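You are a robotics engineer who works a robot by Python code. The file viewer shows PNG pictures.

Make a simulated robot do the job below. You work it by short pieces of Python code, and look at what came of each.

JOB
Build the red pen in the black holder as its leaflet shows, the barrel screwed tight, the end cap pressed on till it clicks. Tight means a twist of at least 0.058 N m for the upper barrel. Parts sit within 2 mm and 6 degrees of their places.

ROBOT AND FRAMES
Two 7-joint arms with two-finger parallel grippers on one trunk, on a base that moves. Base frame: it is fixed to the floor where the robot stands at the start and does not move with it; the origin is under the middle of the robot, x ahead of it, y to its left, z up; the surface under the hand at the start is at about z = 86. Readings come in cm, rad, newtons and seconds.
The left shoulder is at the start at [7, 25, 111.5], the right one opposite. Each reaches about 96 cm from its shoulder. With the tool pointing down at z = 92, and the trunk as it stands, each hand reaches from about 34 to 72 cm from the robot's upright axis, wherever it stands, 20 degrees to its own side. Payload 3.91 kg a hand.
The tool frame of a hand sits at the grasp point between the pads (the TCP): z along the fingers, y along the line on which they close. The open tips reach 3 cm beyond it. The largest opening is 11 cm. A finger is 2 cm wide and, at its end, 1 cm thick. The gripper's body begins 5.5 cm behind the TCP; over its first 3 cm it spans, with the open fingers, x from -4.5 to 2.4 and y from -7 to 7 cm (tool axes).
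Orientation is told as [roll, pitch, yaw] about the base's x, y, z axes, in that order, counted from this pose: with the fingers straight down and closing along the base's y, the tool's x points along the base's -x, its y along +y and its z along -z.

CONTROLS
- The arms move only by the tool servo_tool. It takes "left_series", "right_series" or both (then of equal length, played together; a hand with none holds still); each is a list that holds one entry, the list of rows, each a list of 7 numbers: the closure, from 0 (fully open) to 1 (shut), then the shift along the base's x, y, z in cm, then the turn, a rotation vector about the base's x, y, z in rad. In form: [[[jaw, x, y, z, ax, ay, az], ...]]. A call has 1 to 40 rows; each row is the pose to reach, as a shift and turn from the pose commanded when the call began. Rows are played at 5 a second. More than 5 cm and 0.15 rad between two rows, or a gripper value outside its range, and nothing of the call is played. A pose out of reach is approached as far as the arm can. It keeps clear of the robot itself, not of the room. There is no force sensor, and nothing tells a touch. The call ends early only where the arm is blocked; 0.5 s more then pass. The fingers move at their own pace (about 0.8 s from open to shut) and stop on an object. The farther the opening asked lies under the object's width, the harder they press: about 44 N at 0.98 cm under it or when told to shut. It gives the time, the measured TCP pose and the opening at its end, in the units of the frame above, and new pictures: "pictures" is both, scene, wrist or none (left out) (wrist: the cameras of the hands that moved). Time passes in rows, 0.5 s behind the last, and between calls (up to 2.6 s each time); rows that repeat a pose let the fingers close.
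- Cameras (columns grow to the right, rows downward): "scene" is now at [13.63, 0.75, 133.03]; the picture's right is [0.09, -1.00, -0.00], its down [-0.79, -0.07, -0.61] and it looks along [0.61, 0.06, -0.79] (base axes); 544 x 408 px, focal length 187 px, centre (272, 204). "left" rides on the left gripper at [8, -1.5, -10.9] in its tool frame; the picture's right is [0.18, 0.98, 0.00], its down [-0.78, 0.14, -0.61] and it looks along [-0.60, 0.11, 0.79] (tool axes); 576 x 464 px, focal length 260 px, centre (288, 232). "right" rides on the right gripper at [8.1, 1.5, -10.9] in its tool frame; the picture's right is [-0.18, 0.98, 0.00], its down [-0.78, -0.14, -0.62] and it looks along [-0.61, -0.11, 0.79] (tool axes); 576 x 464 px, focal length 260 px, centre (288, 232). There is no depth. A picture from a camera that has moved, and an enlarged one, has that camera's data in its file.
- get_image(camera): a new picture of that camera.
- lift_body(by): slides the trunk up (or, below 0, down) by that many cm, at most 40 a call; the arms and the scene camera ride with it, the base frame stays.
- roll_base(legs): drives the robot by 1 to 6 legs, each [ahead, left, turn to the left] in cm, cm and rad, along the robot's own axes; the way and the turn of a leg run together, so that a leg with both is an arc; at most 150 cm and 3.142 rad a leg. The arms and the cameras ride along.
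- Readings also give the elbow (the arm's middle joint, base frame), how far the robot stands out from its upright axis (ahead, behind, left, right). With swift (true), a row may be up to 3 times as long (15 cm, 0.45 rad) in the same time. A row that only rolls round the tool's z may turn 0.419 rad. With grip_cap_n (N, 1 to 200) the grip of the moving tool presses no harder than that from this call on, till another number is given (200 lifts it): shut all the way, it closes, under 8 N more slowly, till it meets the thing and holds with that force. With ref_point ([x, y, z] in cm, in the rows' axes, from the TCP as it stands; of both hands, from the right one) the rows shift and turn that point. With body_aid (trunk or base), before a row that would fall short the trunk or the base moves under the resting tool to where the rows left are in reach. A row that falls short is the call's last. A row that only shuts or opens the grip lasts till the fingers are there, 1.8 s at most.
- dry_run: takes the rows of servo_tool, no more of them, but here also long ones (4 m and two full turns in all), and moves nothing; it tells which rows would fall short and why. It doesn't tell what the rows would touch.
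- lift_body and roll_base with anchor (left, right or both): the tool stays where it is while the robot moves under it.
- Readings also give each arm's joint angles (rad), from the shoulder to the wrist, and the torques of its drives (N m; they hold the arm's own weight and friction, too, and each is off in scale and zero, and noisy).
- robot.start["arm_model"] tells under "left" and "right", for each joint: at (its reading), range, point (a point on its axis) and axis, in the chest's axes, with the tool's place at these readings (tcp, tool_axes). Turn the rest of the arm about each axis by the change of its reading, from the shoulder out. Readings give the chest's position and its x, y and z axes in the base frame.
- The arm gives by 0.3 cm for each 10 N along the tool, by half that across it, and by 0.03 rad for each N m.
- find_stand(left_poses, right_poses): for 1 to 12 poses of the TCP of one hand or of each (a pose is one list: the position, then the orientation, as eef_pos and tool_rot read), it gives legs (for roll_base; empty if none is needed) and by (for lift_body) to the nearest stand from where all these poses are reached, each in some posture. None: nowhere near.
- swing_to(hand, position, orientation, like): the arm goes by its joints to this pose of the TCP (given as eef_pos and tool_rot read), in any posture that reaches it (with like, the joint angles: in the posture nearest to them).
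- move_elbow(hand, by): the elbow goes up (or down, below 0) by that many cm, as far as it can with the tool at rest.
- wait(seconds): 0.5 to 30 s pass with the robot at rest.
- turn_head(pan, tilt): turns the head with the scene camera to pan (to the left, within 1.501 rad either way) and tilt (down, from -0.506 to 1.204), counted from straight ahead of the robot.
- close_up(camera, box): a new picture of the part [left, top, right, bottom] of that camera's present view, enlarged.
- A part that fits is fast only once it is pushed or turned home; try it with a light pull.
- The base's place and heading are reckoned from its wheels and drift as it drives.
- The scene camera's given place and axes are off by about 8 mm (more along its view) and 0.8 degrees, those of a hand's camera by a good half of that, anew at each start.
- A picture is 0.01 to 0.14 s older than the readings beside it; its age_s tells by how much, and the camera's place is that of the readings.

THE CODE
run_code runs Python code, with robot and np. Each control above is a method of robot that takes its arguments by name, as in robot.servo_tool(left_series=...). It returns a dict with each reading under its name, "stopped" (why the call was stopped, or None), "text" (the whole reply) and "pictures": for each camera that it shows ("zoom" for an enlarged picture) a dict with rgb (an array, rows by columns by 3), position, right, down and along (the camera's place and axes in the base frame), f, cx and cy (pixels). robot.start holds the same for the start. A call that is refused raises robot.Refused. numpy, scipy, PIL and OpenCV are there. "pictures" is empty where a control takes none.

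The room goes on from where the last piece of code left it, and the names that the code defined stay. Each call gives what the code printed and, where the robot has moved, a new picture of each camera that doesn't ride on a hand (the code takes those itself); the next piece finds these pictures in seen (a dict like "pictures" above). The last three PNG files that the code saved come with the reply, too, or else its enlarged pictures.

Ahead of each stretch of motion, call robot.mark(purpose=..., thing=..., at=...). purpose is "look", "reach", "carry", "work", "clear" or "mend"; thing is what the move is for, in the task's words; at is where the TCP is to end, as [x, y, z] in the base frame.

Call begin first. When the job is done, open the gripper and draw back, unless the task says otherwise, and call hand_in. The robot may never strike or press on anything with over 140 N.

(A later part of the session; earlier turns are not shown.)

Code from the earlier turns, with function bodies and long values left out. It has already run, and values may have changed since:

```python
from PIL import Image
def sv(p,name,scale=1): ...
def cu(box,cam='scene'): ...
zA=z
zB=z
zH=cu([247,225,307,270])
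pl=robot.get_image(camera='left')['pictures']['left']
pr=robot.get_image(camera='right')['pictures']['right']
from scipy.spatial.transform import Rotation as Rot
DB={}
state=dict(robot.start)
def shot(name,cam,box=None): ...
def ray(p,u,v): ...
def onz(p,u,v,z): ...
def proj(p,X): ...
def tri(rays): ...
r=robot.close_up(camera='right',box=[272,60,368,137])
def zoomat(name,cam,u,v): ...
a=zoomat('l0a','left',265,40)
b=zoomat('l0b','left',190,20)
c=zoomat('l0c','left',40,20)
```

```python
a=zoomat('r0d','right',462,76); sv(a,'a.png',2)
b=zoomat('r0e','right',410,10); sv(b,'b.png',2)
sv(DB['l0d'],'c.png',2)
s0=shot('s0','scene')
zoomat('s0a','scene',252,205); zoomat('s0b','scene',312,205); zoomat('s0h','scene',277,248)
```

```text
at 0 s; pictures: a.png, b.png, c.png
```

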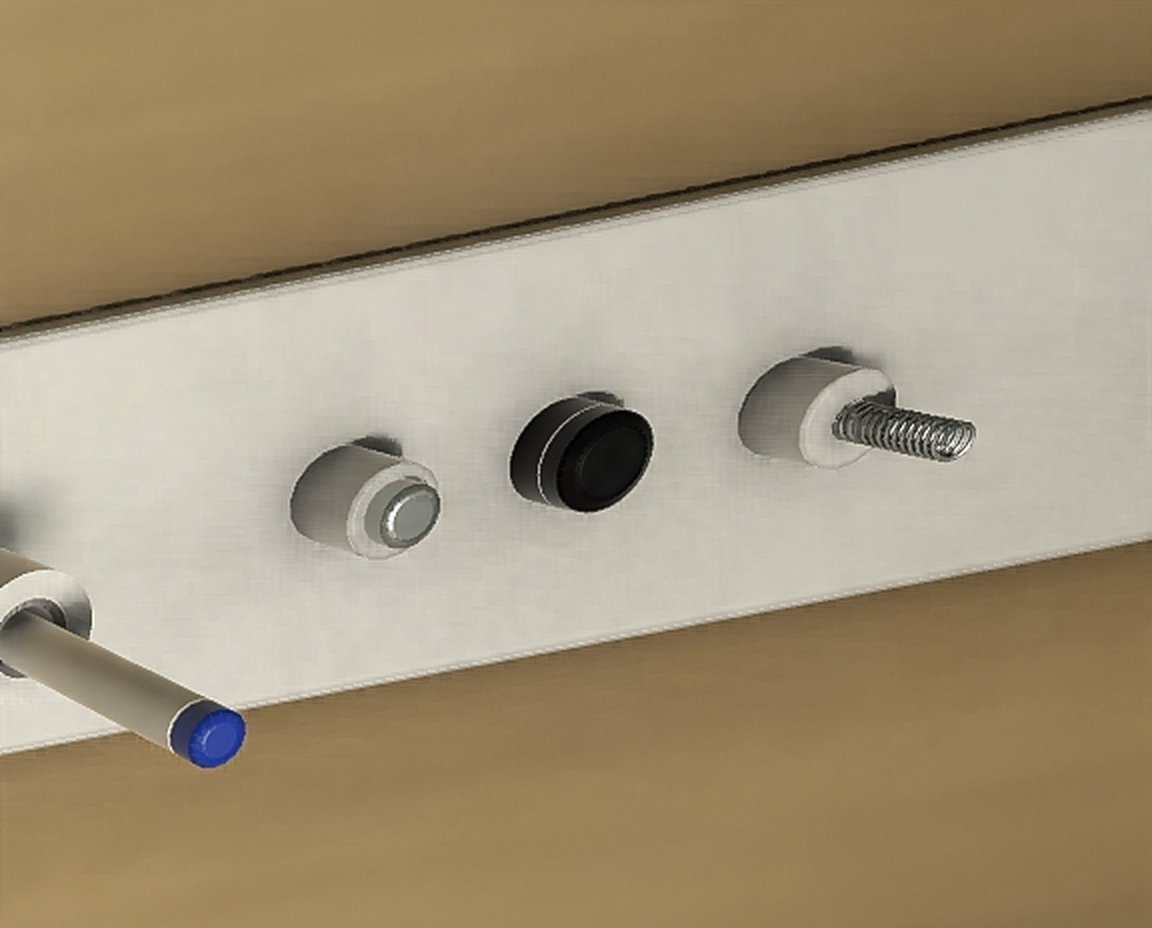

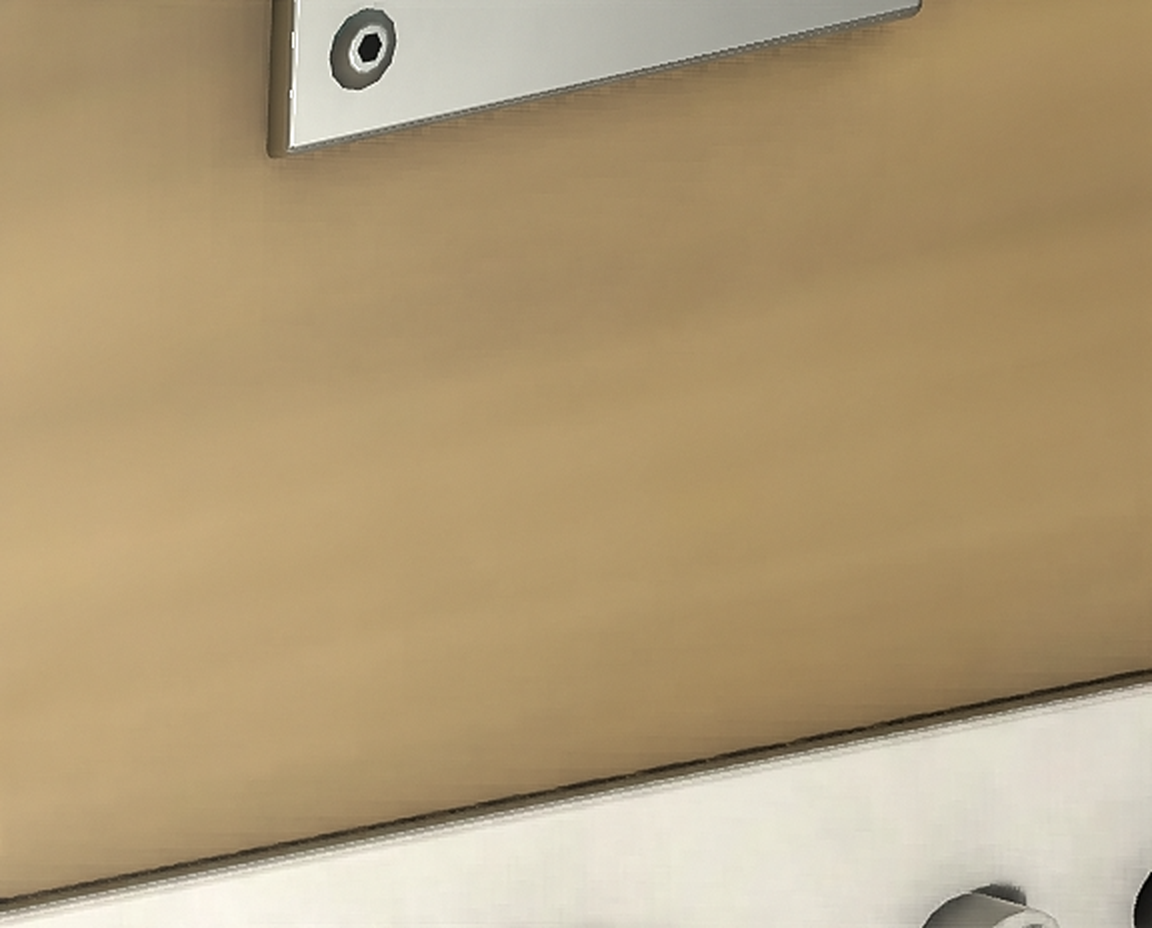

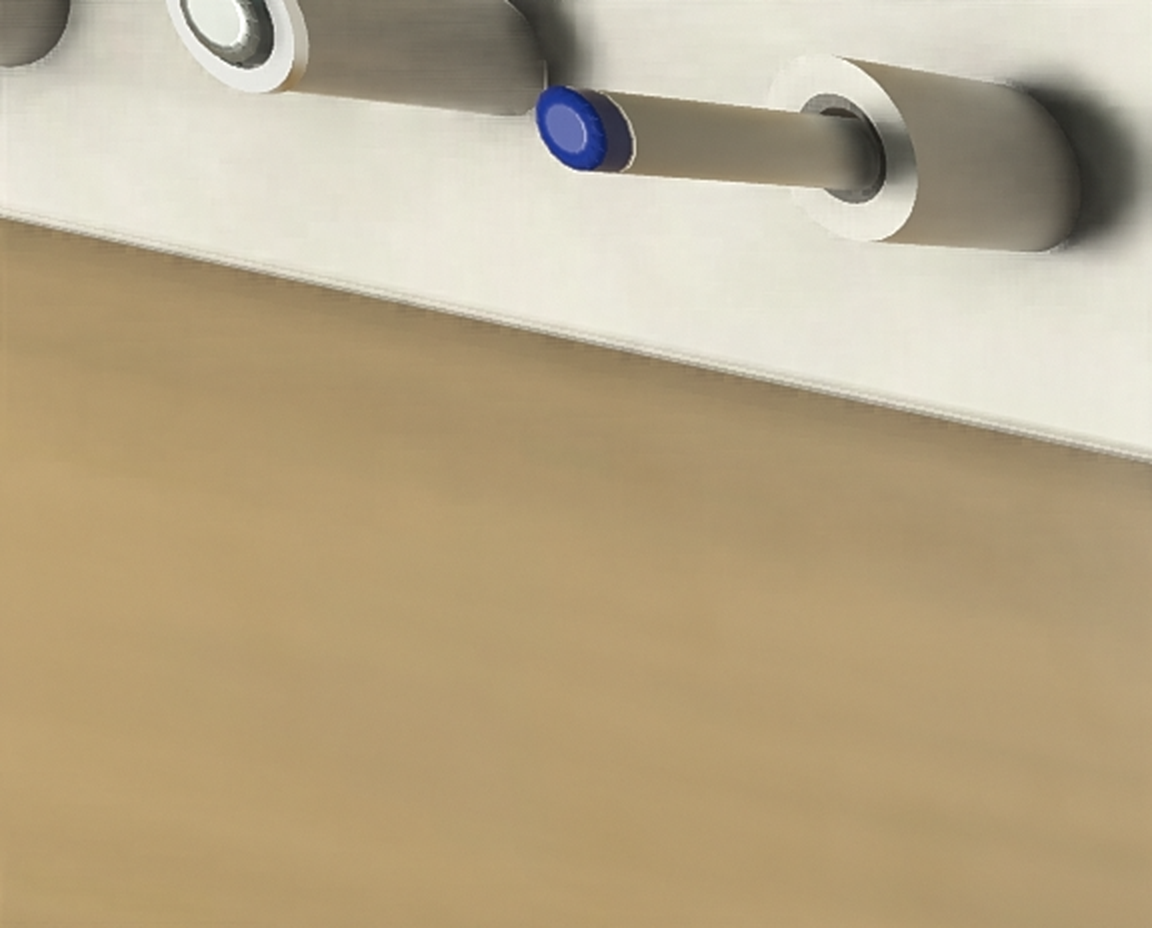

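```python
for n,z in (('sA',zA),('sB',zB),('sH',zH)):
    z=dict(z); z['cam']='scene'; z['state']=DB['s0']['state']; DB[n]=z
OBS=[]
def ob(img,sc=2,**kw):
    for k,(u,v) in kw.items(): OBS.append((img,k,u/sc,v/sc))
ob('sA',RS_FL=(134,348),RS_NL=(93,465),UB=(141,205),SP=(427,336),CAP=(563,411),CP=(684,398),RF=(949,166))
ob('sB',RF=(133,166),KP=(387,343),LB=(680,296),RING=(749,516),RP=(899,459),RS_FR=(965,467),RS_NR=(986,594))
ob('sH',HS_FL=(377,253),HS_FR=(741,284),HS_NL=(333,601),HS_NR=(722,637),HOLE=(547,319))
ob('r0a',RS_NR=(176,446),RS_FR=(220,711),RP=(365,591),RING=(553,497),LB=(853,596))
ob('r0b',KP=(226,590),RF=(866,585),CP=(1060,362))
ob('r0c',RS_NL=(859,277),RS_FL=(752,598),UB=(1071,541),SP=(310,600))
ob('r0d',CAP=(612,461),CP=(412,514),SP=(957,440),RF=(217,738))
ob('r0e',HS_FR=(369,47))
ob('l0a',RS_NL=(934,341),RS_FL=(881,688),UB=(701,502),SP=(209,376))
ob('l0b',CP=(622,277),CAP=(894,335),SP=(1108,391))
ob('l0d',RF=(566,127),KP=(218,12))
names=sorted(set(o[1] for o in OBS))
for n in names:
    rs=[ray(DB[i],u,v) for i,k,u,v in OBS if k==n]
    if len(set(DB[i]['cam'] for i,k,u,v in OBS if k==n))>1:
        X,e=tri(rs); print(n,X,np.round(e,2))
    else:
        i,k,u,v=[o for o in OBS if o[1]==n][0]; print(n,'z=86.8',onz(DB[i],u,v,86.8))
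print(DB['r0a']['position'].tolist(),DB['r0a']['right'].tolist(),DB['r0a']['f'])
```

```text
CAP [48.551  9.617 86.897] [0.33 0.79 0.53]
CP [48.755  6.808 87.719] [0.48 0.57 0.57 0.74]
HOLE z=86.8 [36.257  1.417 86.8  ]
HS_FL z=86.8 [37.108  4.049 86.8  ]
HS_FR [38.658 -1.245 84.24 ] [0.4 0.4]
HS_NL z=86.8 [31.663  4.103 86.8  ]
HS_NR z=86.8 [31.637 -1.38  86.8  ]
KP [48.486 -4.429 91.118] [0.36 0.78 0.49]
LB [ 49.256 -10.041  92.22 ] [0.4 0.4]
RF [48.783  1.157 95.646] [0.28 0.28 0.55 0.57 0.71]
RING [ 49.062 -13.062  84.9  ] [0.48 0.48]
RP [ 49.268 -15.861  87.186] [0.49 0.49]
RS_FL [50.368 20.368 85.652] [0.29 0.81 0.58]
RS_FR [ 51.011 -18.2    84.836] [0.54 0.54]
RS_NL [46.871 20.38  85.679] [0.32 0.84 0.59]
RS_NR [ 47.482 -18.2    84.746] [0.54 0.54]
SP [48.58  12.385 89.35 ] [0.41 0.73 0.73 0.56 0.56]
UB [48.58  18.109 92.904] [0.3  0.77 0.56]
[38.93, -15.92, 133.01] [0.1785, 0.9839, -0.0001] 1563.1
at 0 s; pictures: none, as the robot has not moved
```

```python
def montage(ps,name,scale=1,cols=2):
    ims=[Image.fromarray(p['rgb']) if isinstance(p,dict) else p for p in ps]
    w=max(i.width for i in ims);h=max(i.height for i in ims)
    rows=(len(ims)+cols-1)//cols
    M=Image.new('RGB',(w*cols,h*rows))
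    for k,i in enumerate(ims): M.paste(i,((k%cols)*w,(k//cols)*h))
    if scale!=1: M=M.resize((int(M.width*scale),int(M.height*scale)),Image.LANCZOS)
    M.save(name)
def bright(p,g=0.55):
    a=(255*(p['rgb']/255.)**g).astype(np.uint8); return Image.fromarray(a)
def svb(p,name,scale=2,g=0.55):
    im=bright(p,g); im.resize((int(im.width*scale),int(im.height*scale)),Image.LANCZOS).save(name)
a=zoomat('r0f1','right',190,232); svb(a,'a.png')
b=zoomat('r0f2','right',395,200); svb(b,'b.png')
c=shot('s0f','scene',[355,20,485,117.5]); svb(c,'c.png')
```

```text
at 0 s; pictures: a.png, b.png, c.png
```

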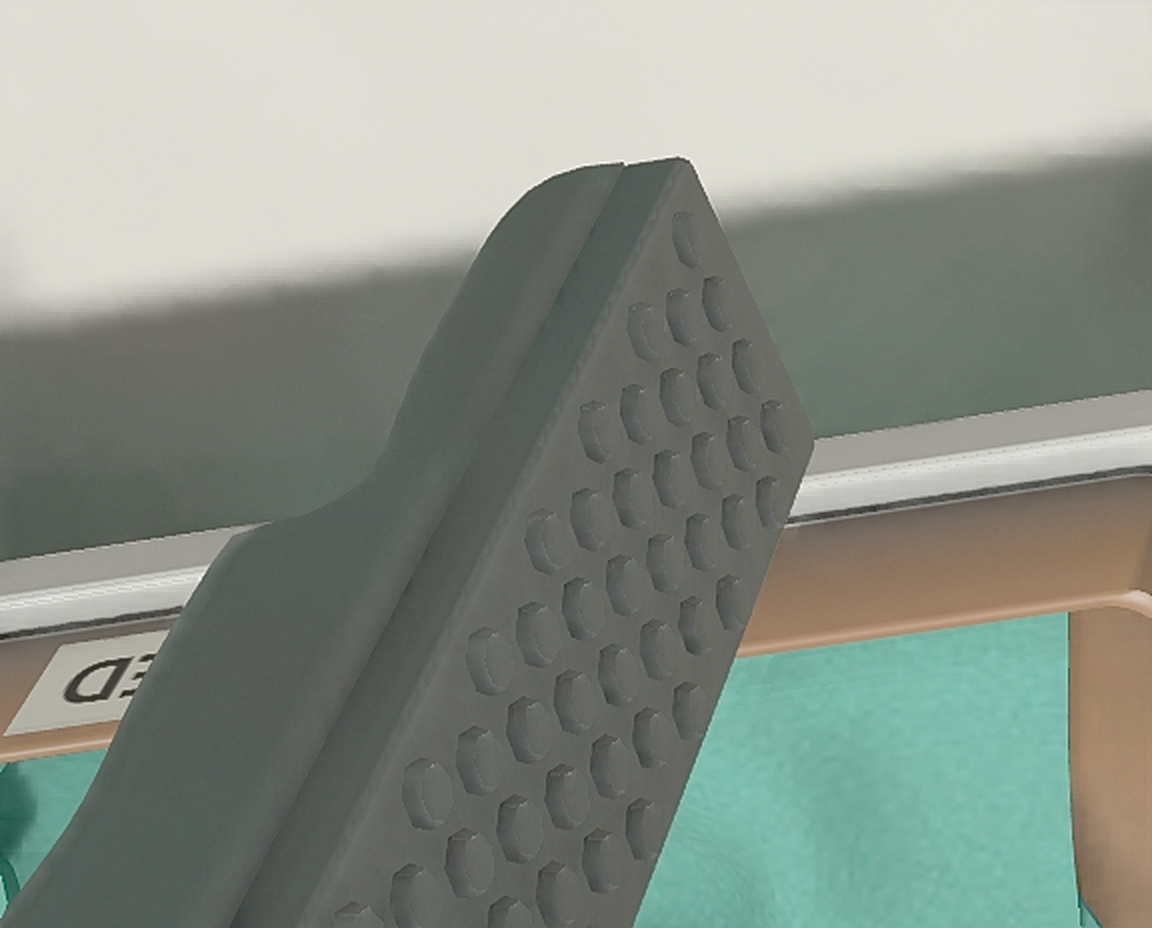

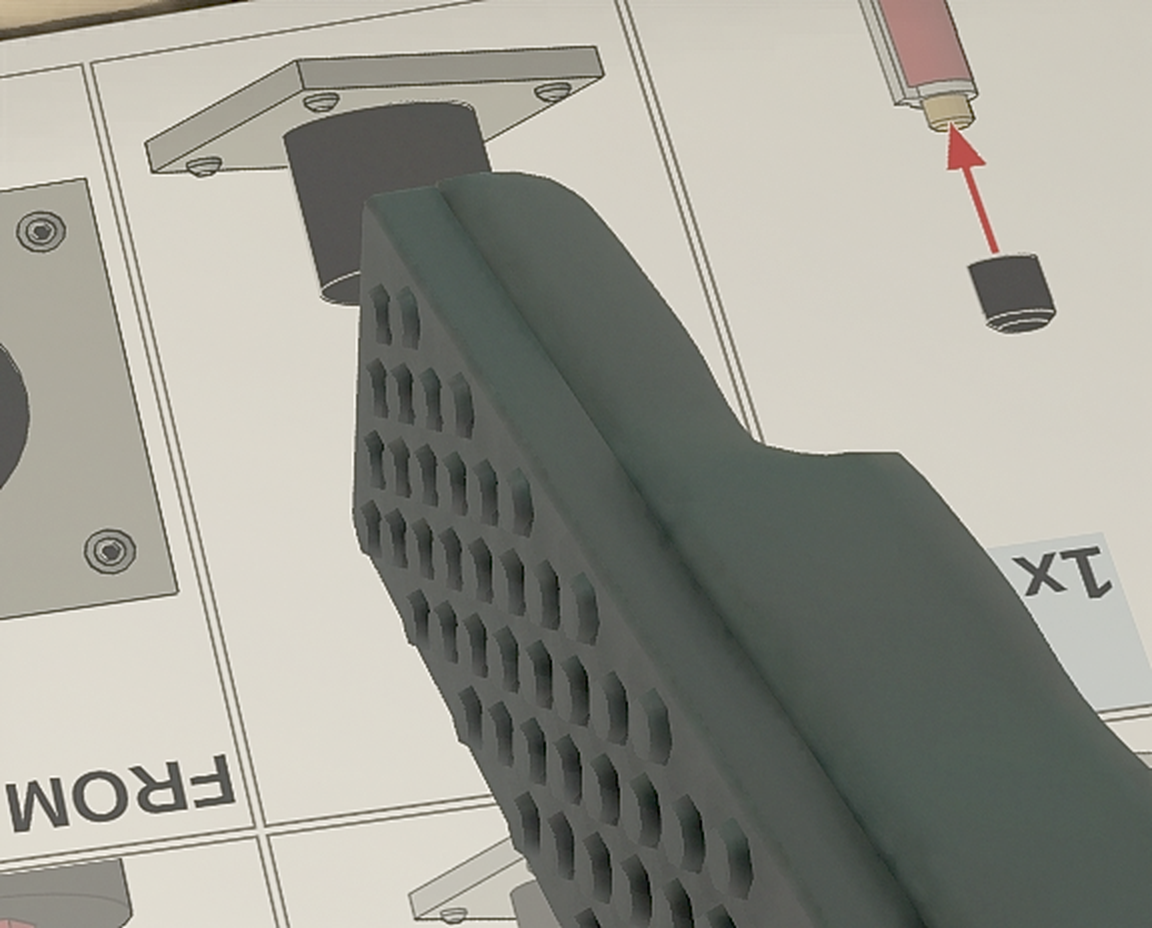

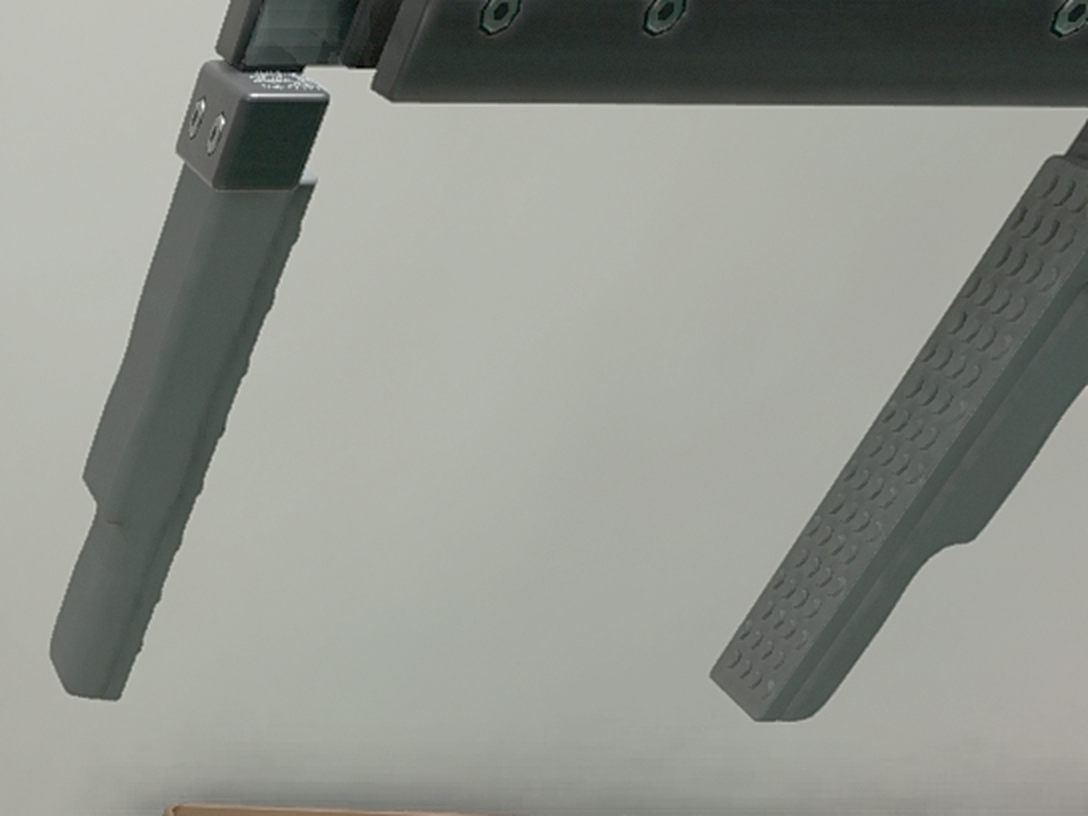

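```python
a=zoomat('l0f1','left',185,195); svb(a,'a.png')
b=zoomat('l0f2','left',395,225); svb(b,'b.png')
c=shot('s0g','scene',[115,0,235,90]); svb(c,'c.png')
```

```text
at 0 s; pictures: a.png, b.png, c.png
```

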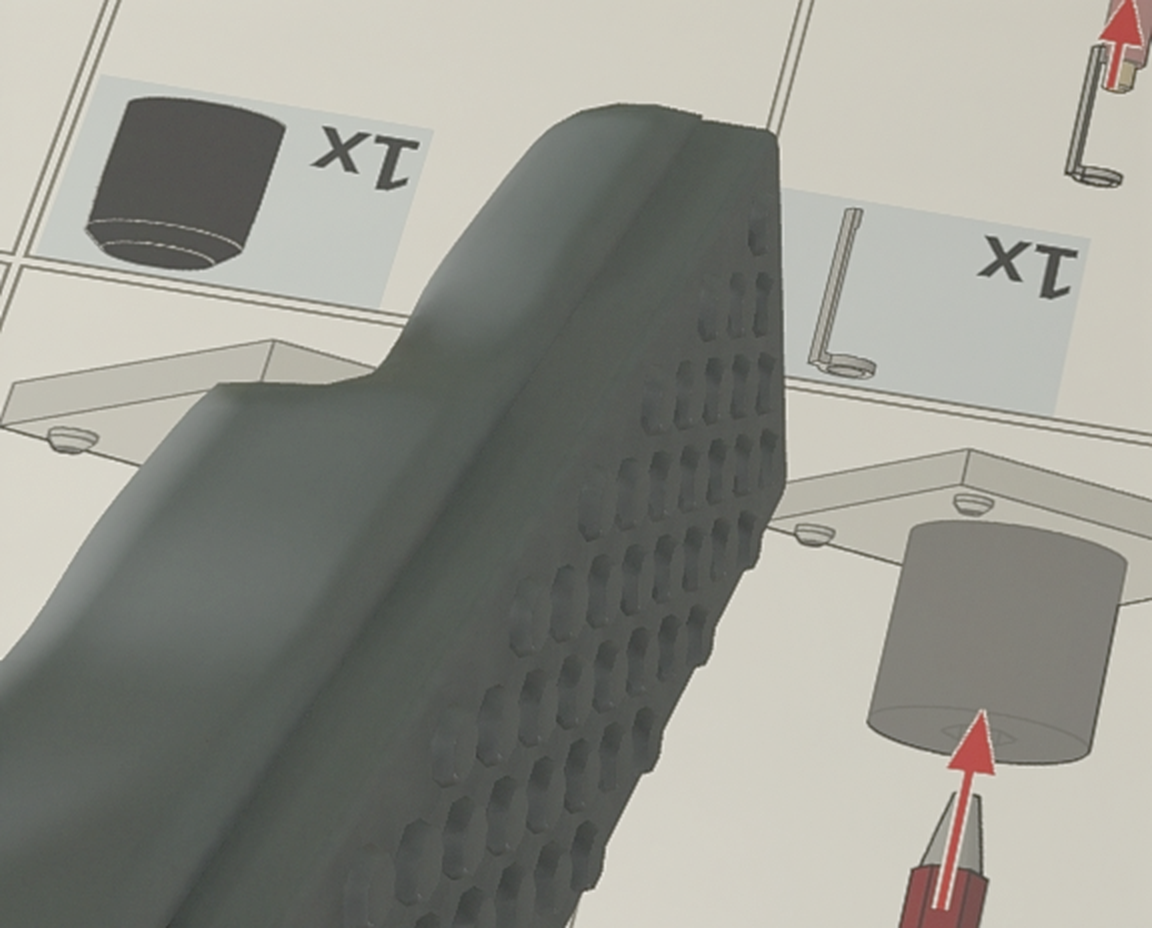

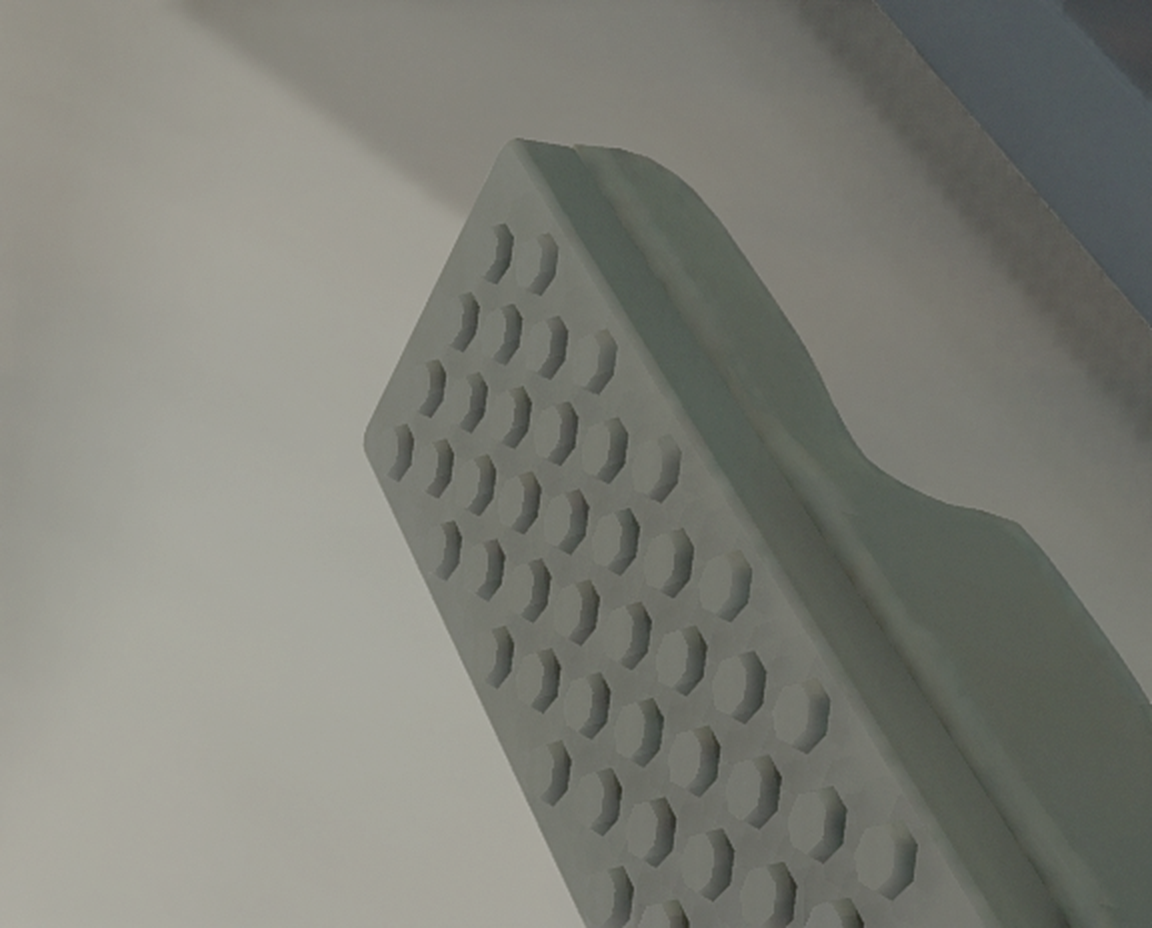

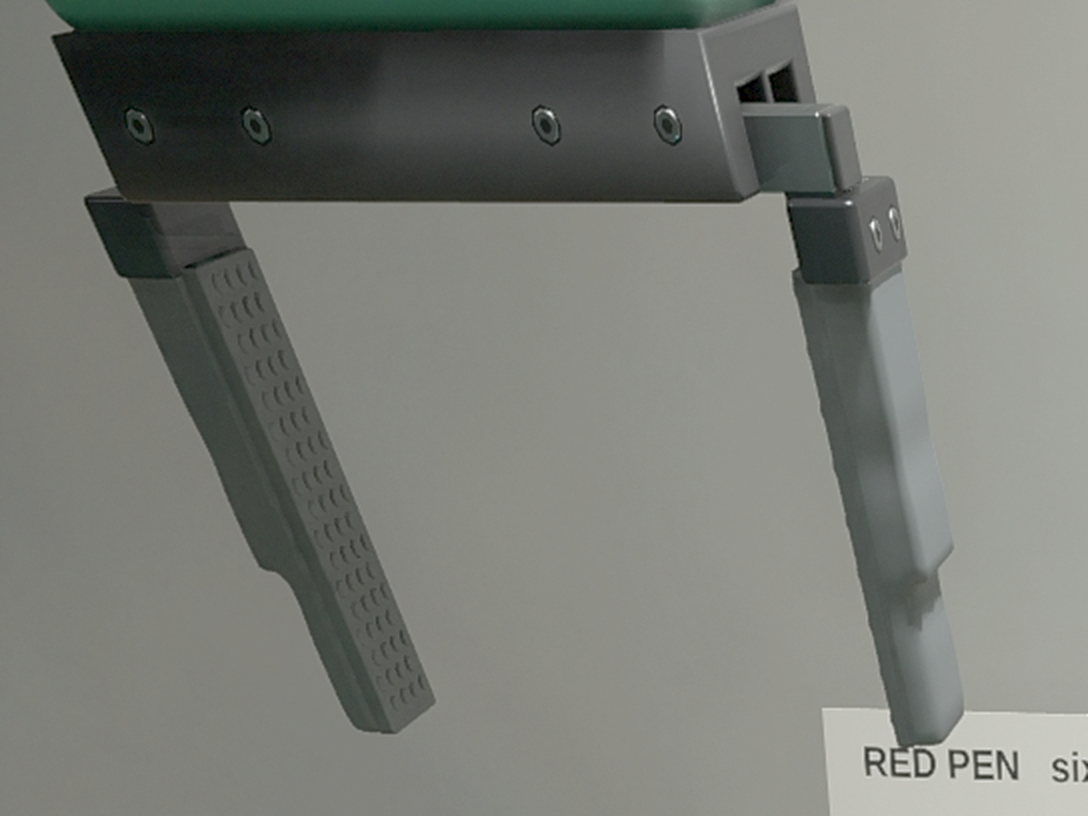

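```python
from scipy.optimize import least_squares
R0=np.diag([-1.,1,-1])
def Rtool(rpy): return Rot.from_euler('xyz',rpy).as_matrix()@R0
def camR(p):
    R=np.array([p['right'],p['down'],p['along']]).T
    U,_,Vt=np.linalg.svd(R); return U@Vt
for h,i in (('left','l0a'),('right','r0a')):
    p=DB[i]; s=p['state']; Rt=Rtool(s[h+'_tool_rot'])
    print(h,Rt.T@(p['position']-np.array(s[h+'_eef_pos'])),'\n',(Rt.T@camR(p)).T)
FOBS=[]  # img, hand, sx, sy, u, v
def fob(img,hand,lst,sc=2):
    for sx,sy,u,v in lst: FOBS.append((img,hand,sx,sy,u/sc,v/sc))
fob('r0f1','right',[(1,-1,688,157),(-1,-1,817,440)])
fob('r0f2','right',[(1,1,365,197),(-1,1,351,520)])
fob('s0f','right',[(1,-1,759,723),(-1,-1,708,676),(1,1,122,701)])
fob('l0f1','left',[(1,-1,777,131),(-1,-1,788,483)])
fob('l0f2','left',[(1,1,513,136),(-1,1,361,440)])
fob('s0g','left',[(1,1,395,735),(-1,1,437,703),(1,-1,898,746)])
CAMS=['scene','left','right']
def BA(verbose=True):
    names=sorted(set(o[1] for o in OBS))
    P0=[]
    for n in names:
        rs=[ray(DB[i],u,v) for i,k,u,v in OBS if k==n]
        if len(set(tuple(r[0]) for r in rs))>1: P0.append(tri(rs)[0])
        else:
            o,d=rs[0]; P0.append(o+d*(86-o[2])/d[2])
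    x0=np.r_[np.zeros(18),[1,3,0],np.zeros(6),np.ravel(P0)]
    def unpack(x): return x[:18].reshape(3,6),x[18:21],x[21:27].reshape(2,3),dict(zip(names,x[27:].reshape(-1,3)))
    def pr(p,C,X):
        c=C[CAMS.index(p['cam'])];R=camR(p)
        q=Rot.from_rotvec(c[3:]).as_matrix().T@(R.T@(X-p['position'])-c[:3])
        return np.array([p['cx']+p['f']*q[0]/q[2],p['cy']+p['f']*q[1]/q[2]])
    def res(x):
        C,g,dt,P=unpack(x);r=[]
        for i,k,u,v in OBS: r+=list((pr(DB[i],C,P[k])-[u,v])/0.7)
        for i,h,sx,sy,u,v in FOBS:
            s=DB[i]['state'];X=np.array(s[h+'_eef_pos'])+dt[int(h=='right')]+Rtool(s[h+'_tool_rot'])@np.array([sx*g[0],sy*(5.5+g[2]),g[1]])
            r+=list((pr(DB[i],C,X)-[u,v])/1.5)
        r+=list(C[0,:3]/0.6)+list(C[0,3:]/0.01)+list(C[1:,:3].ravel()/0.35)+list(C[1:,3:].ravel()/0.006)
        r+=list((g-[1,3,0])/[.1,.1,.05])+list(dt.ravel()/0.04)
        for grp in ('RS_','HS_'):
            zs=[P[n][2] for n in names if n.startswith(grp)]; r+=list((zs-np.mean(zs))/0.01)
        r.append((P['HOLE'][0]-np.mean([P[n][0] for n in names if n.startswith('HS_')]))/0.01)
        return np.array(r)
    s=least_squares(res,x0)
    C,g,dt,P=unpack(s.x)
    if verbose:
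        print(C,g,dt,'cost',s.cost); 
        for n in names: print(n,P[n])
        print(np.round(s.fun[:2*len(OBS)+2*len(FOBS)],1))
    return C,g,P
C,g,P=BA()
```

```text
left [  8.032  -1.541 -10.922] 
 [[ 0.177  0.984  0.001]
 [-0.776  0.141 -0.614]
 [-0.605  0.108  0.789]]
right [  7.991   1.6   -10.842] 
 [[-0.179  0.984 -0.   ]
 [-0.775 -0.141 -0.616]
 [-0.607 -0.11   0.787]]
[[ 0.683 -0.076  0.799  0.011 -0.012 -0.001]
 [-0.45  -0.013  0.221 -0.002  0.003  0.002]
 [-0.2   -0.364 -0.763  0.004  0.004  0.001]] [0.964 3.    0.086] [[ 0.018 -0.005 -0.003]
 [-0.014  0.014  0.003]] cost 25.90822171981178
CAP [48.258  9.551 87.944]
CP [48.247  6.785 88.727]
HOLE [35.209  1.295 90.646]
HS_FL [37.918  4.015 86.919]
HS_FR [37.914 -1.416 86.919]
HS_NL [32.504  4.023 86.919]
HS_NR [32.498 -1.4   86.919]
KP [48.255 -4.244 91.812]
LB [48.228 -9.76  93.933]
RF [48.322  1.196 96.477]
RING [ 48.014 -12.603  87.077]
RP [ 48.251 -15.302  89.164]
RS_FL [49.981 20.025 86.925]
RS_FR [ 49.943 -17.511  86.925]
RS_NL [46.572 20.018 86.925]
RS_NR [ 46.523 -17.509  86.925]
SP [48.254 12.298 90.212]
UB [48.243 17.795 93.932]
[-0.8 -0.7  0.1 -0.8  0.4 -0.9  0.3  0.7 -0.6 -0.4 -0.2 -0.1  0.5  1.5  0.5  1.5  1.3  0.2 -0.2 -0.1  0.2  0.1  0.2  0.2 -0.5 -0.5 -0.  -0.2 -0.  -0.   0.
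  0.  -0.  -0.  -0.  -0.   0.  -0.  -0.1 -0.1 -0.4 -0.2  0.2  0.1  0.1  0.1 -0.1 -0.1  0.6 -1.1  0.3  1.1 -0.1  0.7 -0.3 -0.7 -0.4 -1.1 -0.3 -0.6 -0.1  0.3
 -0.3  0.6 -0.1  0.6  0.4  0.3  1.2  0.1  0.   0.   0.1  0.3 -0.4  0.7  0.3  0.1 -0.2 -0.4  0.5 -1.1  0.3 -0.6  0.2  0.2 -0.4  0.1 -0.2  0.9 -0.2 -0.3 -0.2
 -0.6 -0.7 -0.2  0.4  0.8 -1.2 -0.6 -0.4 -0.5 -0.3 -0.4  0.4 -0.4 -0.4  0.3 -1.   0.1  0.8 -0.2 -0.3 -0.5 -0.8 -0.6 -0.1  0.6]
at 0 s; pictures: none, as the robot has not moved
```

```python
def cor(p):
    if isinstance(p,str): p=DB[p]
    c=C[CAMS.index(p['cam'])];R=camR(p)
    R2=R@Rot.from_rotvec(c[3:]).as_matrix()
    q=dict(p); q['position']=np.array(p['position'])+R@c[:3]; q['right'],q['down'],q['along']=R2.T
    return q
def Z(i,u,v,z,sc=2): return onz(cor(i),u/sc,v/sc,z)
def axis_meas(i,u,v,xy,sc=2):
    # closest approach of the pixel's ray to a vertical axis: signed distance and height
    o,d=ray(cor(i),u/sc,v/sc); dh=d[:2]; t=(np.array(xy)-o[:2])@dh/(dh@dh); X=o+t*d
    n=np.array([-dh[1],dh[0]])/np.linalg.norm(dh)
    return round(float((X[:2]-xy)@n),3),round(float(X[2]),3)
def fitcirc(pts):
    pts=np.array(pts)[:,:2];A=np.c_[2*pts,np.ones(len(pts))];s=np.linalg.lstsq(A,(pts**2).sum(1),rcond=None)[0]
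    return s[:2],np.sqrt(s[2]+s[:2]@s[:2])
def circ(i,pts,z,sc=2): return fitcirc([Z(i,u,v,z,sc) for u,v in pts])
print('LB outer',circ('r0a',[(817,596),(890,594),(853,557),(850,635)],93.93),'inner',circ('r0a',[(823,597),(883,594),(854,564),(851,628)],93.93))
for z in (92.8,92.9,93.0):
    H=[Z('r0a',u,v,z) for u,v in [(789,556),(835,516),(885,537),(791,615)]]; c,r_=fitcirc(H); print(z,c,r_,[round(np.degrees(np.arctan2(*(h[:2]-c)[::-1])),1) for h in H])
print('cup top',axis_meas('sB',641,420,P['LB'][:2]),axis_meas('r0a',797,517,P['LB'][:2]))
print('cup rim',circ('r0a',[(712,520),(805,424),(875,475),(735,585)],90.2), circ('r0a',[(737,525),(805,452),(858,490),(762,578)],90.2))
print('cup base',circ('r0a',[(680,470),(765,377),(710,402),(690,520)],86.6))
print('ring',circ('r0a',[(503,497),(604,494),(556,444),(551,552)],87.08),circ('r0a',[(519,497),(589,494),(555,458),(552,537)],87.08))
print('holder top',circ('sH',[(400,318),(694,325),(547,187),(547,459)],90.65))
H=[Z('sH',u,v,90.65) for u,v in [(550,266),(599,294),(595,347),(543,372),(495,341),(499,289)]]; c,r_=fitcirc(H); print(c,r_,[round(np.degrees(np.arctan2(*(h[:2]-c)[::-1])),1) for h in H])
print('plate corners',[Z('sH',u,v,86.6) for u,v in [(335,215),(793,255),(774,703),(276,655)]])
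print('spring',axis_meas('r0c',270,573,P['SP'][:2]),axis_meas('r0c',265,615,P['SP'][:2]),axis_meas('r0c',200,578,P['SP'][:2]))
print('refill',axis_meas('r0b',800,527,P['RF'][:2]),axis_meas('r0b',765,573,P['RF'][:2]),'tube top',axis_meas('r0b',677,485,P['RF'][:2]))
print('UB',axis_meas('r0c',800,440,P['UB'][:2]),axis_meas('r0c',740,557,P['UB'][:2]),'shoulder',axis_meas('r0c',1006,534,P['UB'][:2]),'stub',axis_meas('r0c',1040,496,P['UB'][:2]),axis_meas('r0c',1000,577,P['UB'][:2]),'bottom',axis_meas('r0c',612,478,P['UB'][:2]))
print('cap',axis_meas('r0d',600,400,P['CAP'][:2]),axis_meas('r0d',550,507,P['CAP'][:2]))
print('clip ring',circ('r0b',[(175,585),(272,575),(218,637),(255,538)],91.4),circ('r0b',[(190,588),(257,583),(225,548),(221,622)],91.4))
print('clip arm',[Z('r0b',u,v,91.4) for u,v in [(209,514),(241,509)]],axis_meas('sB',370,497,[47.45,-4.25]),axis_meas('sB',384,379,[47.45,-4.25]))
```

```text
LB outer (array([48.232, -9.753]), np.float64(0.4263984423164317)) inner (array([48.232, -9.758]), np.float64(0.3494529500802932))
92.8 [48.27  -9.742] 0.6685543126529928 [np.float64(-120.4), np.float64(-179.6), np.float64(120.8), np.float64(-60.6)]
92.9 [48.245 -9.758] 0.6669071087998307 [np.float64(-120.4), np.float64(-179.6), np.float64(120.8), np.float64(-60.6)]
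93.0 [48.22  -9.773] 0.66525990494599 [np.float64(-120.4), np.float64(-179.6), np.float64(120.8), np.float64(-60.6)]
cup top (0.009, 89.898) (0.003, 89.758)
cup rim (array([48.116, -9.838]), np.float64(1.0527456541185953)) (array([48.168, -9.797]), np.float64(0.7814959618528309))
cup base (array([48.254, -9.755]), np.float64(1.1037072029544157))
ring (array([ 48.031, -12.603]), np.float64(0.6733324224472697)) (array([ 48.024, -12.594]), np.float64(0.479432891598249))
holder top (array([35.202,  1.297]), np.float64(1.9998680119800467))
[35.221  1.295] 0.7833821748892595 [np.float64(1.7), np.float64(-57.8), np.float64(-118.4), np.float64(-179.3), np.float64(121.0), np.float64(61.6)]
plate corners [array([38.66 ,  4.747, 86.6  ]), array([38.633, -2.181, 86.6  ]), array([31.758, -2.168, 86.6  ]), array([31.784,  4.746, 86.6  ])]
spring (0.18, 89.26) (-0.227, 89.58) (-0.007, 88.039)
refill (0.235, 94.446) (-0.287, 94.32) tube top (0.11, 91.146)
UB (0.57, 89.543) (-0.604, 89.662) shoulder (-0.026, 93.089) stub (0.342, 93.221) (-0.406, 93.356) bottom (-0.034, 86.945)
cap (0.58, 87.045) (-0.61, 87.181)
clip ring (array([48.307, -4.175]), np.float64(0.5841651912996492)) (array([48.312, -4.168]), np.float64(0.40853205377003143))
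clip arm [array([47.488, -4.366, 91.4  ]), array([47.501, -3.988, 91.4  ])] (-0.06, 87.53) (0.082, 91.609)
at 0 s; pictures: none, as the robot has not moved
```

```python
a=zoomat('lf1','right',338,196); b=zoomat('lf2','left',70,122); c=zoomat('lf3','left',125,135); d=zoomat('lf4','left',275,240)
bright(a,0.5).rotate(180).resize((1152,928),Image.LANCZOS).save('a.png')
bright(c,0.7).rotate(180).resize((1152,928),Image.LANCZOS).save('b.png')
bright(d,0.5).rotate(180).resize((1152,928),Image.LANCZOS).save('c.png')
```

```text
at 0 s; pictures: a.png, b.png, c.png
```

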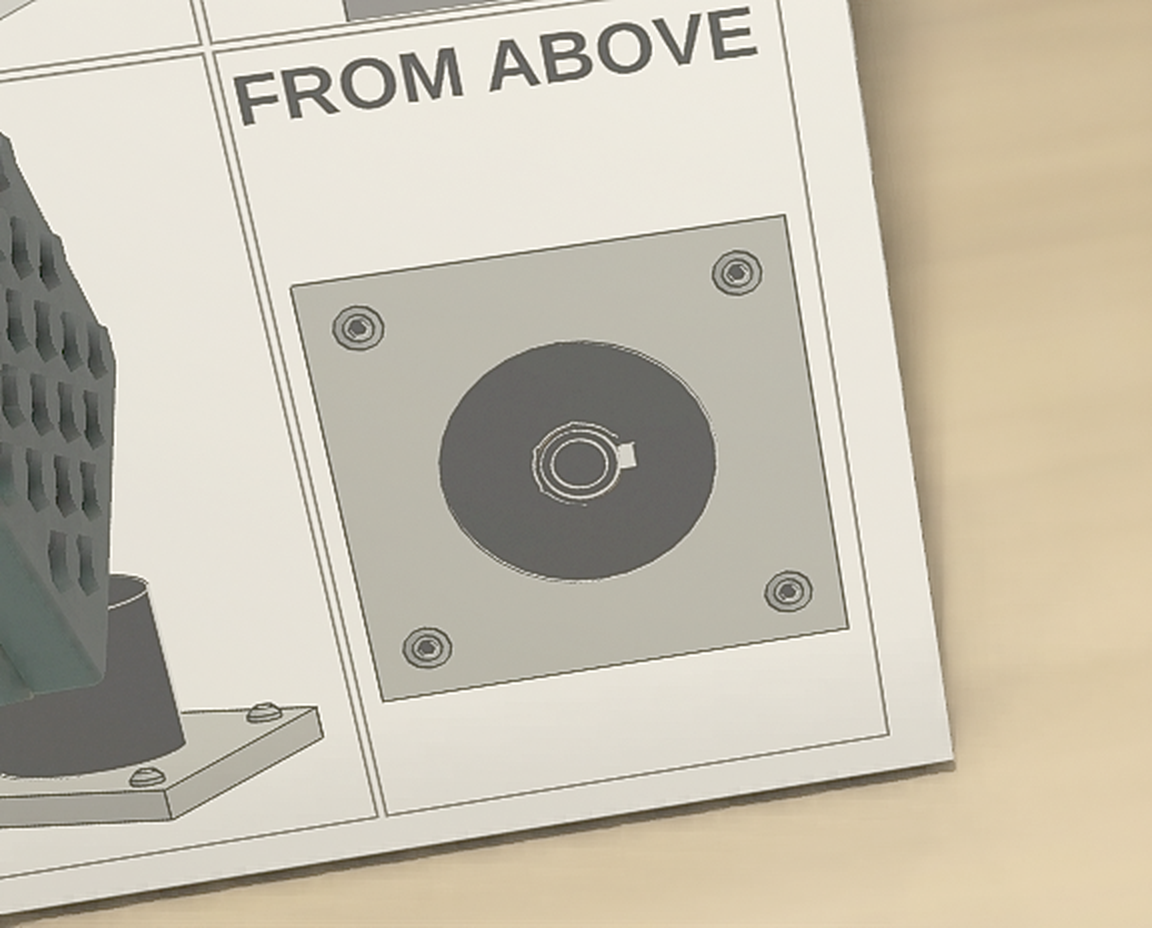

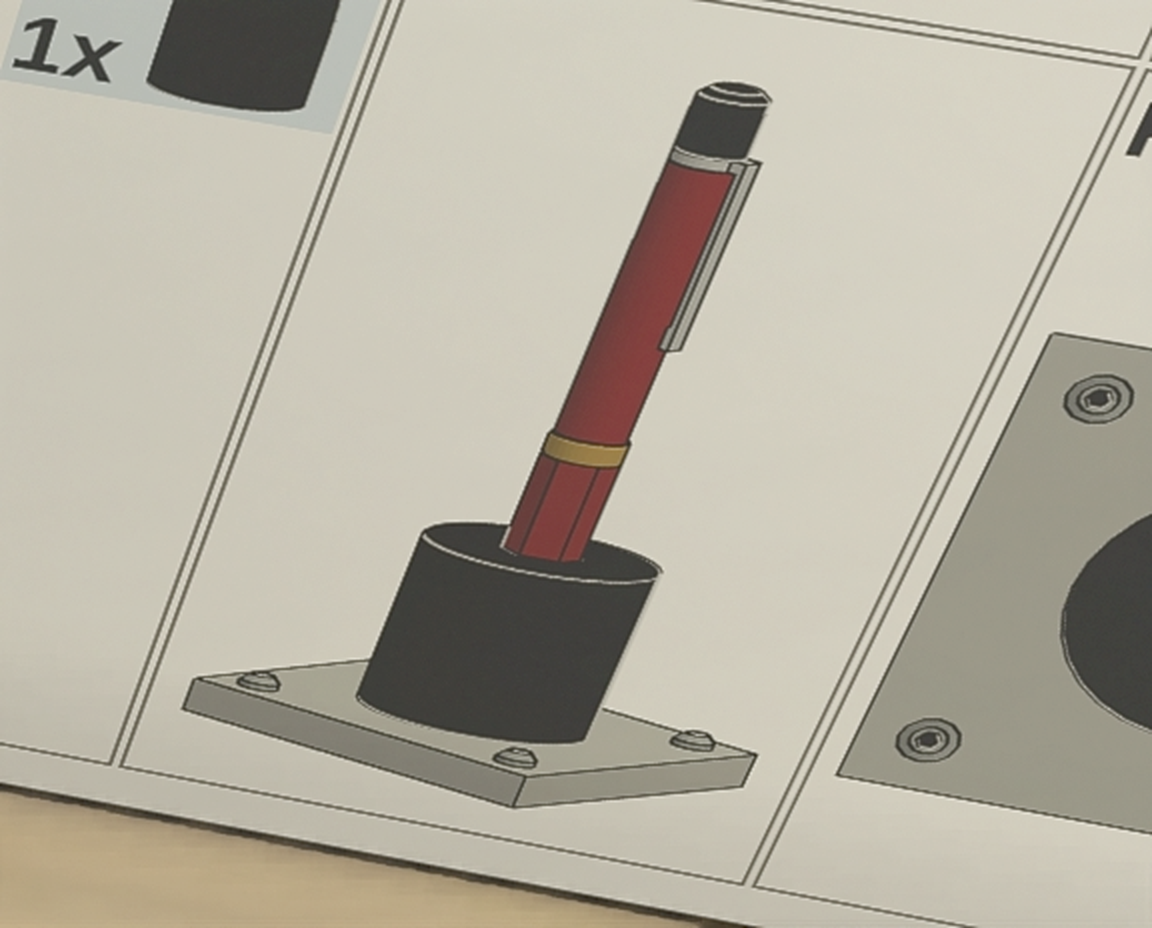

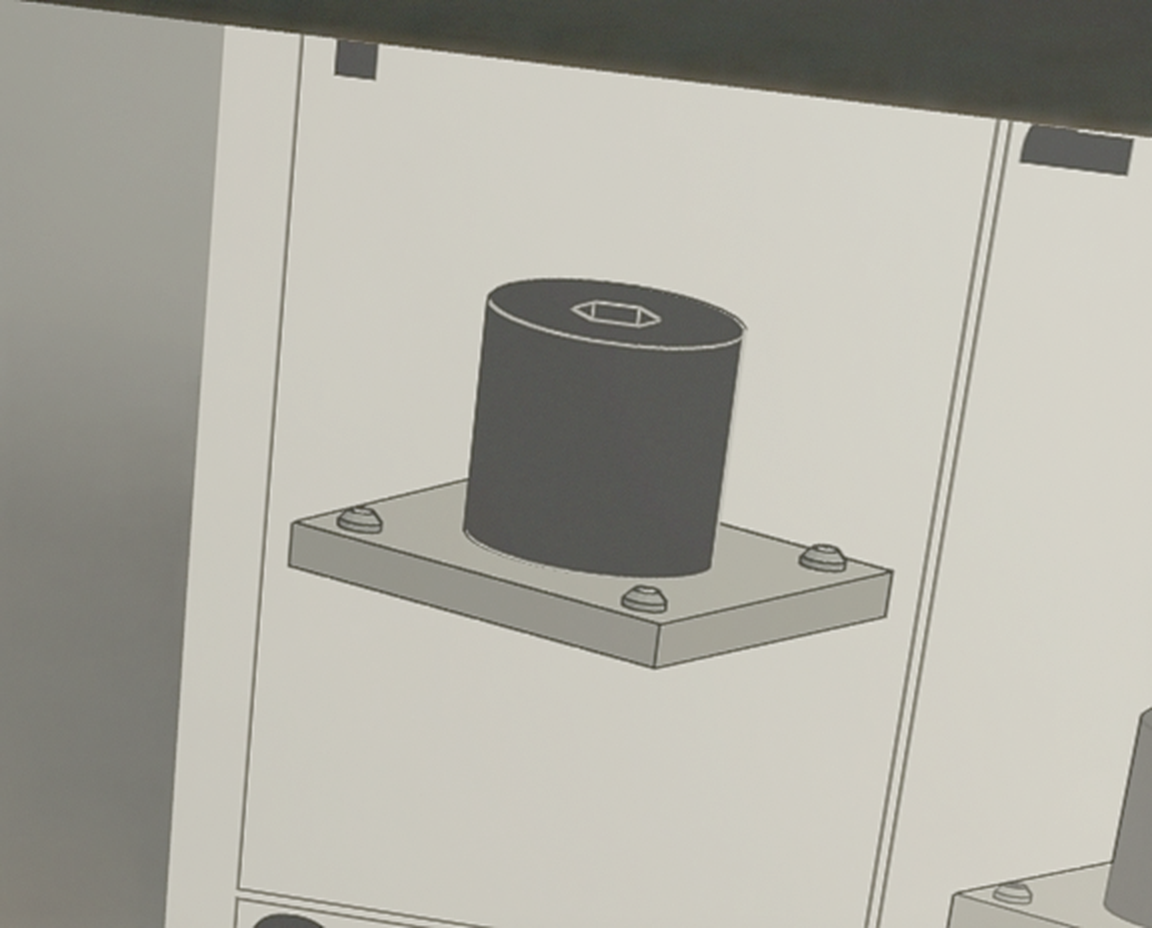

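```python
print('board foot',onz(cor('s0'),214,179,86),onz(cor('s0'),333.5,186.5,86))
print('board top',tri([ray(cor('s0'),351.5,82),ray(cor(shot('l0','left')),0,284)]) )
print('board TL',tri([ray(cor('s0'),206,78),ray(cor(shot('r0','right')),576,316)]) )
def dry(hand,poses):
    p0=np.array(state[hand+'_eef_pos']);y0=state[hand+'_tool_rot'][2]
    rows=[[0,*(np.array(p[:3])-p0),0,0,p[3]-y0] for p in poses]
    r=robot.dry_run(**{hand+'_series':[[list(map(float,x)) for x in rows]]})
    return r['text']
for hand in ('right','left'):
    for yaw in (0,1.57,-1.57):
        print(hand,yaw,dry(hand,[(48.25,-9.76 if hand=='right' else 12,104,yaw),(48.25,-9.76 if hand=='right' else 12,90,yaw),(48.25,-9.76 if hand=='right' else 12,104,yaw),(35.2,1.3,108,yaw),(35.2,1.3,94,yaw)]))
```

```text
board foot [60.169 25.813 86.   ] [ 60.226 -15.998  86.   ]
board top (array([ 83.028, -17.523, 108.601]), [1.3808635793129351, 1.3808635793129431])
board TL (array([ 90.694,  31.606, 105.696]), [1.8807723569473664, 1.8807723569473556])
right 0 every row is in reach
right 1.57 right hand would fall short: row 1, 2, 3, 4 (row 1: joint 6, 7 at its end (1 is at the shoulder); short by 2.9 cm and 0.227 rad; another posture of the arm reaches the last pose; with body_aid the robot looks for a place from which the rows are in reach)
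right -1.57 every row is in reach
left 0 every row is in reach
left 1.57 every row is in reach
left -1.57 left hand would fall short: row 1, 2, 3, 4 (row 1: joint 6, 7 at its end (1 is at the shoulder); short by 4.1 cm and 0.314 rad; another posture of the arm reaches the last pose; with body_aid the robot looks for a place from which the rows are in reach)
at 0 s; pictures: scene
```

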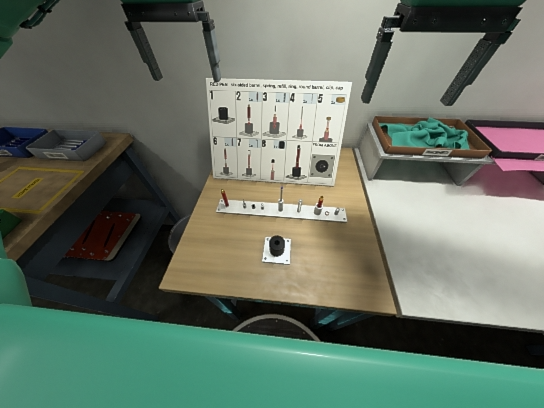

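```python
from scipy.interpolate import PchipInterpolator
CMD={h:dict(p=np.array(state[h+'_eef_pos'],float),rpy=np.array([0.,0,0]),w=11.0) for h in ('left','right')}
LOG=[]
def upd(r):
    for k,v in r.items():
        if k not in ('pictures',): state[k]=v
    LOG.append({k:v for k,v in state.items() if k not in('pictures','arm_model')})
def plan(hand,wps,v=16.,wv=0.55,n=None,minrows=2):
    """wps: list of dicts p, yaw/rpy, w. Smooth path through them; returns absolute samples [x,y,z,r,p,yaw,w]."""
    c=CMD[hand]; K=[np.r_[c['p'],c['rpy'],c['w']]]
    for q in wps:
        k=K[-1].copy()
        if 'p' in q: k[:3]=q['p']
        if 'd' in q: k[:3]+=q['d']
        if 'rpy' in q: k[3:6]=q['rpy']
        if 'yaw' in q: k[5]=q['yaw']
        if 'w' in q: k[6]=q['w']
        K.append(k)
    K=np.array(K)
    dt=[max(np.linalg.norm(b[:3]-a[:3])/q.get('v',v),np.linalg.norm(b[3:6]-a[3:6])/q.get('wv',wv),abs(b[6]-a[6])/12,0.02) for a,b,q in zip(K[:-1],K[1:],wps)]
    T=np.r_[0,np.cumsum(dt)]
    f=PchipInterpolator(T,K) if len(K)>2 else (lambda t:np.array([K[0]+(K[1]-K[0])*x/T[-1] for x in t]))
    def samp(n):
        s=np.arange(n+1)/n; a=min(0.5,2.5/n)
        g=np.where(s<a,s*s/(2*a),np.where(s>1-a,1-a-(1-s)**2/(2*a),s-a/2))/(1-a)
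        return f(g*T[-1])
    if n is None:
        n=max(minrows,int(np.ceil(T[-1]/0.2))+2)
        while True:
            S=samp(n); D=np.diff(S,axis=0)
            tilt=np.linalg.norm(D[:,3:5],axis=1).max()>1e-6 or np.linalg.norm(D[:,:3],axis=1).max()>1e-6
            if np.linalg.norm(D[:,:3],axis=1).max()<4.8 and np.linalg.norm(D[:,3:6],axis=1).max()<(0.146 if tilt else 0.41): break
            n+=1
    return samp(n)[1:]
def torows(hand,S):
    c=CMD[hand]; Rc=Rot.from_euler('xyz',c['rpy']); rows=[]; prev=np.zeros(3)
    for s in S:
        rv=(Rot.from_euler('xyz',s[3:6])*Rc.inv()).as_rotvec()
        a=np.linalg.norm(rv)
        if a>1e-6:
            alt=rv*(1-2*np.pi/a)
            if np.linalg.norm(alt-prev)<np.linalg.norm(rv-prev): rv=alt
        prev=rv
        rows.append([float(np.clip(1-s[6]/11,0,1)),*map(float,s[:3]-c['p']),*map(float,rv)])
    return rows
def play(SS,dryrun=False,**kw):
    n=max(len(S) for S in SS.values())
    SS={h:np.vstack([S]+[S[-1:]]*(n-len(S))) for h,S in SS.items()}
    args={h+'_series':[torows(h,S)] for h,S in SS.items()}
    if dryrun: return robot.dry_run(**args)['text']
    r=robot.servo_tool(**args,**kw); upd(r)
    for h,S in SS.items():
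        CMD[h]=dict(p=S[-1,:3].copy(),rpy=S[-1,3:6].copy(),w=float(S[-1,6]))
        print(h,'rows',n,'cmd',CMD[h]['p'],CMD[h]['rpy'],'| read',r[h+'_eef_pos'],r[h+'_tool_rot'],'w',r[h+'_gripper_width'],'\n  q',r[h+'_joint angles'],'tau',r[h+'_joint torques'])
    print('t',r['t'],'chest',r['chest position'],'STOPPED: '+str(r['stopped']) if r['stopped'] else '')
    if r['stopped']: print(r['text'])
    return r
def move(hand,wps,v=16.,wv=0.55,dryrun=False,hold=0,**kw):
    S=plan(hand,wps,v,wv)
    if hold: S=np.vstack([S]+[S[-1:]]*hold)
    return play({hand:S},dryrun,**kw)
def fakecam(hand,p,rpy):
    ref=DB['l0' if hand=='left' else 'r0']; s=ref['state']; Rt=Rtool(s[hand+'_tool_rot']); q=cor(ref)
    M=Rtool(rpy)@Rt.T
    return dict(position=np.array(p)+M@(q['position']-s[hand+'_eef_pos']),right=M@q['right'],down=M@q['down'],along=M@q['along'],f=260.5,cx=288,cy=232)
for p,y in (((41,21,102),-0.7),((42,22,103),-0.6),((43,21,103),-0.8),((45,21,103),-0.8),((40,21,104),-0.5)):
    fc=fakecam('left',p,[0,0,y]); print(p,y,fc['position'],proj(fc,[[35.2,1.3,z] for z in (90,95,101)]).ravel(),move('left',[dict(p=p,yaw=y)],dryrun=True)[:150])
for p,y in (((41,-19,102),0.7),((42,-19,103),0.6),((43,-19,103),0.8)):
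    fc=fakecam('right',p,[0,0,y]); print(p,y,fc['position'],proj(fc,[[35.2,1.3,z] for z in (90,95,101)]).ravel(),move('right',[dict(p=p,yaw=y)],dryrun=True)[:150])
```

```text
(41, 21, 102) -0.7 [ 33.749  24.542 112.74 ] [ 91.16  192.887  55.815 222.57   -8.065 276.217] every row is in reach
(42, 22, 103) -0.6 [ 34.432  24.801 113.74 ] [ 67.389 164.617  26.312 190.1   -49.097 236.884] every row is in reach
(43, 21, 103) -0.8 [ 36.139  25.248 113.74 ] [ 92.766 190.995  59.242 219.055  -0.224 268.828] every row is in reach
(45, 21, 103) -0.8 [ 38.139  25.248 113.74 ] [ 73.395 176.473  34.837 203.204 -34.857 251.52 ] every row is in reach
(40, 21, 104) -0.5 [ 32.19   23.031 114.74 ] [ 86.029 154.628  49.179 177.778 -17.88  219.905] every row is in reach
(41, -19, 102) 0.7 [ 33.3   -23.474 113.218] [485.035 200.925 519.047 230.239 579.236 282.111] every row is in reach
(42, -19, 103) 0.6 [ 33.892 -22.683 114.218] [501.045 169.869 539.531 194.989 608.949 240.298] every row is in reach
(43, -19, 103) 0.8 [ 35.785 -24.22  114.218] [482.878 199.26  515.077 227.041 571.075 275.358] every row is in reach
at 0 s; pictures: scene
```

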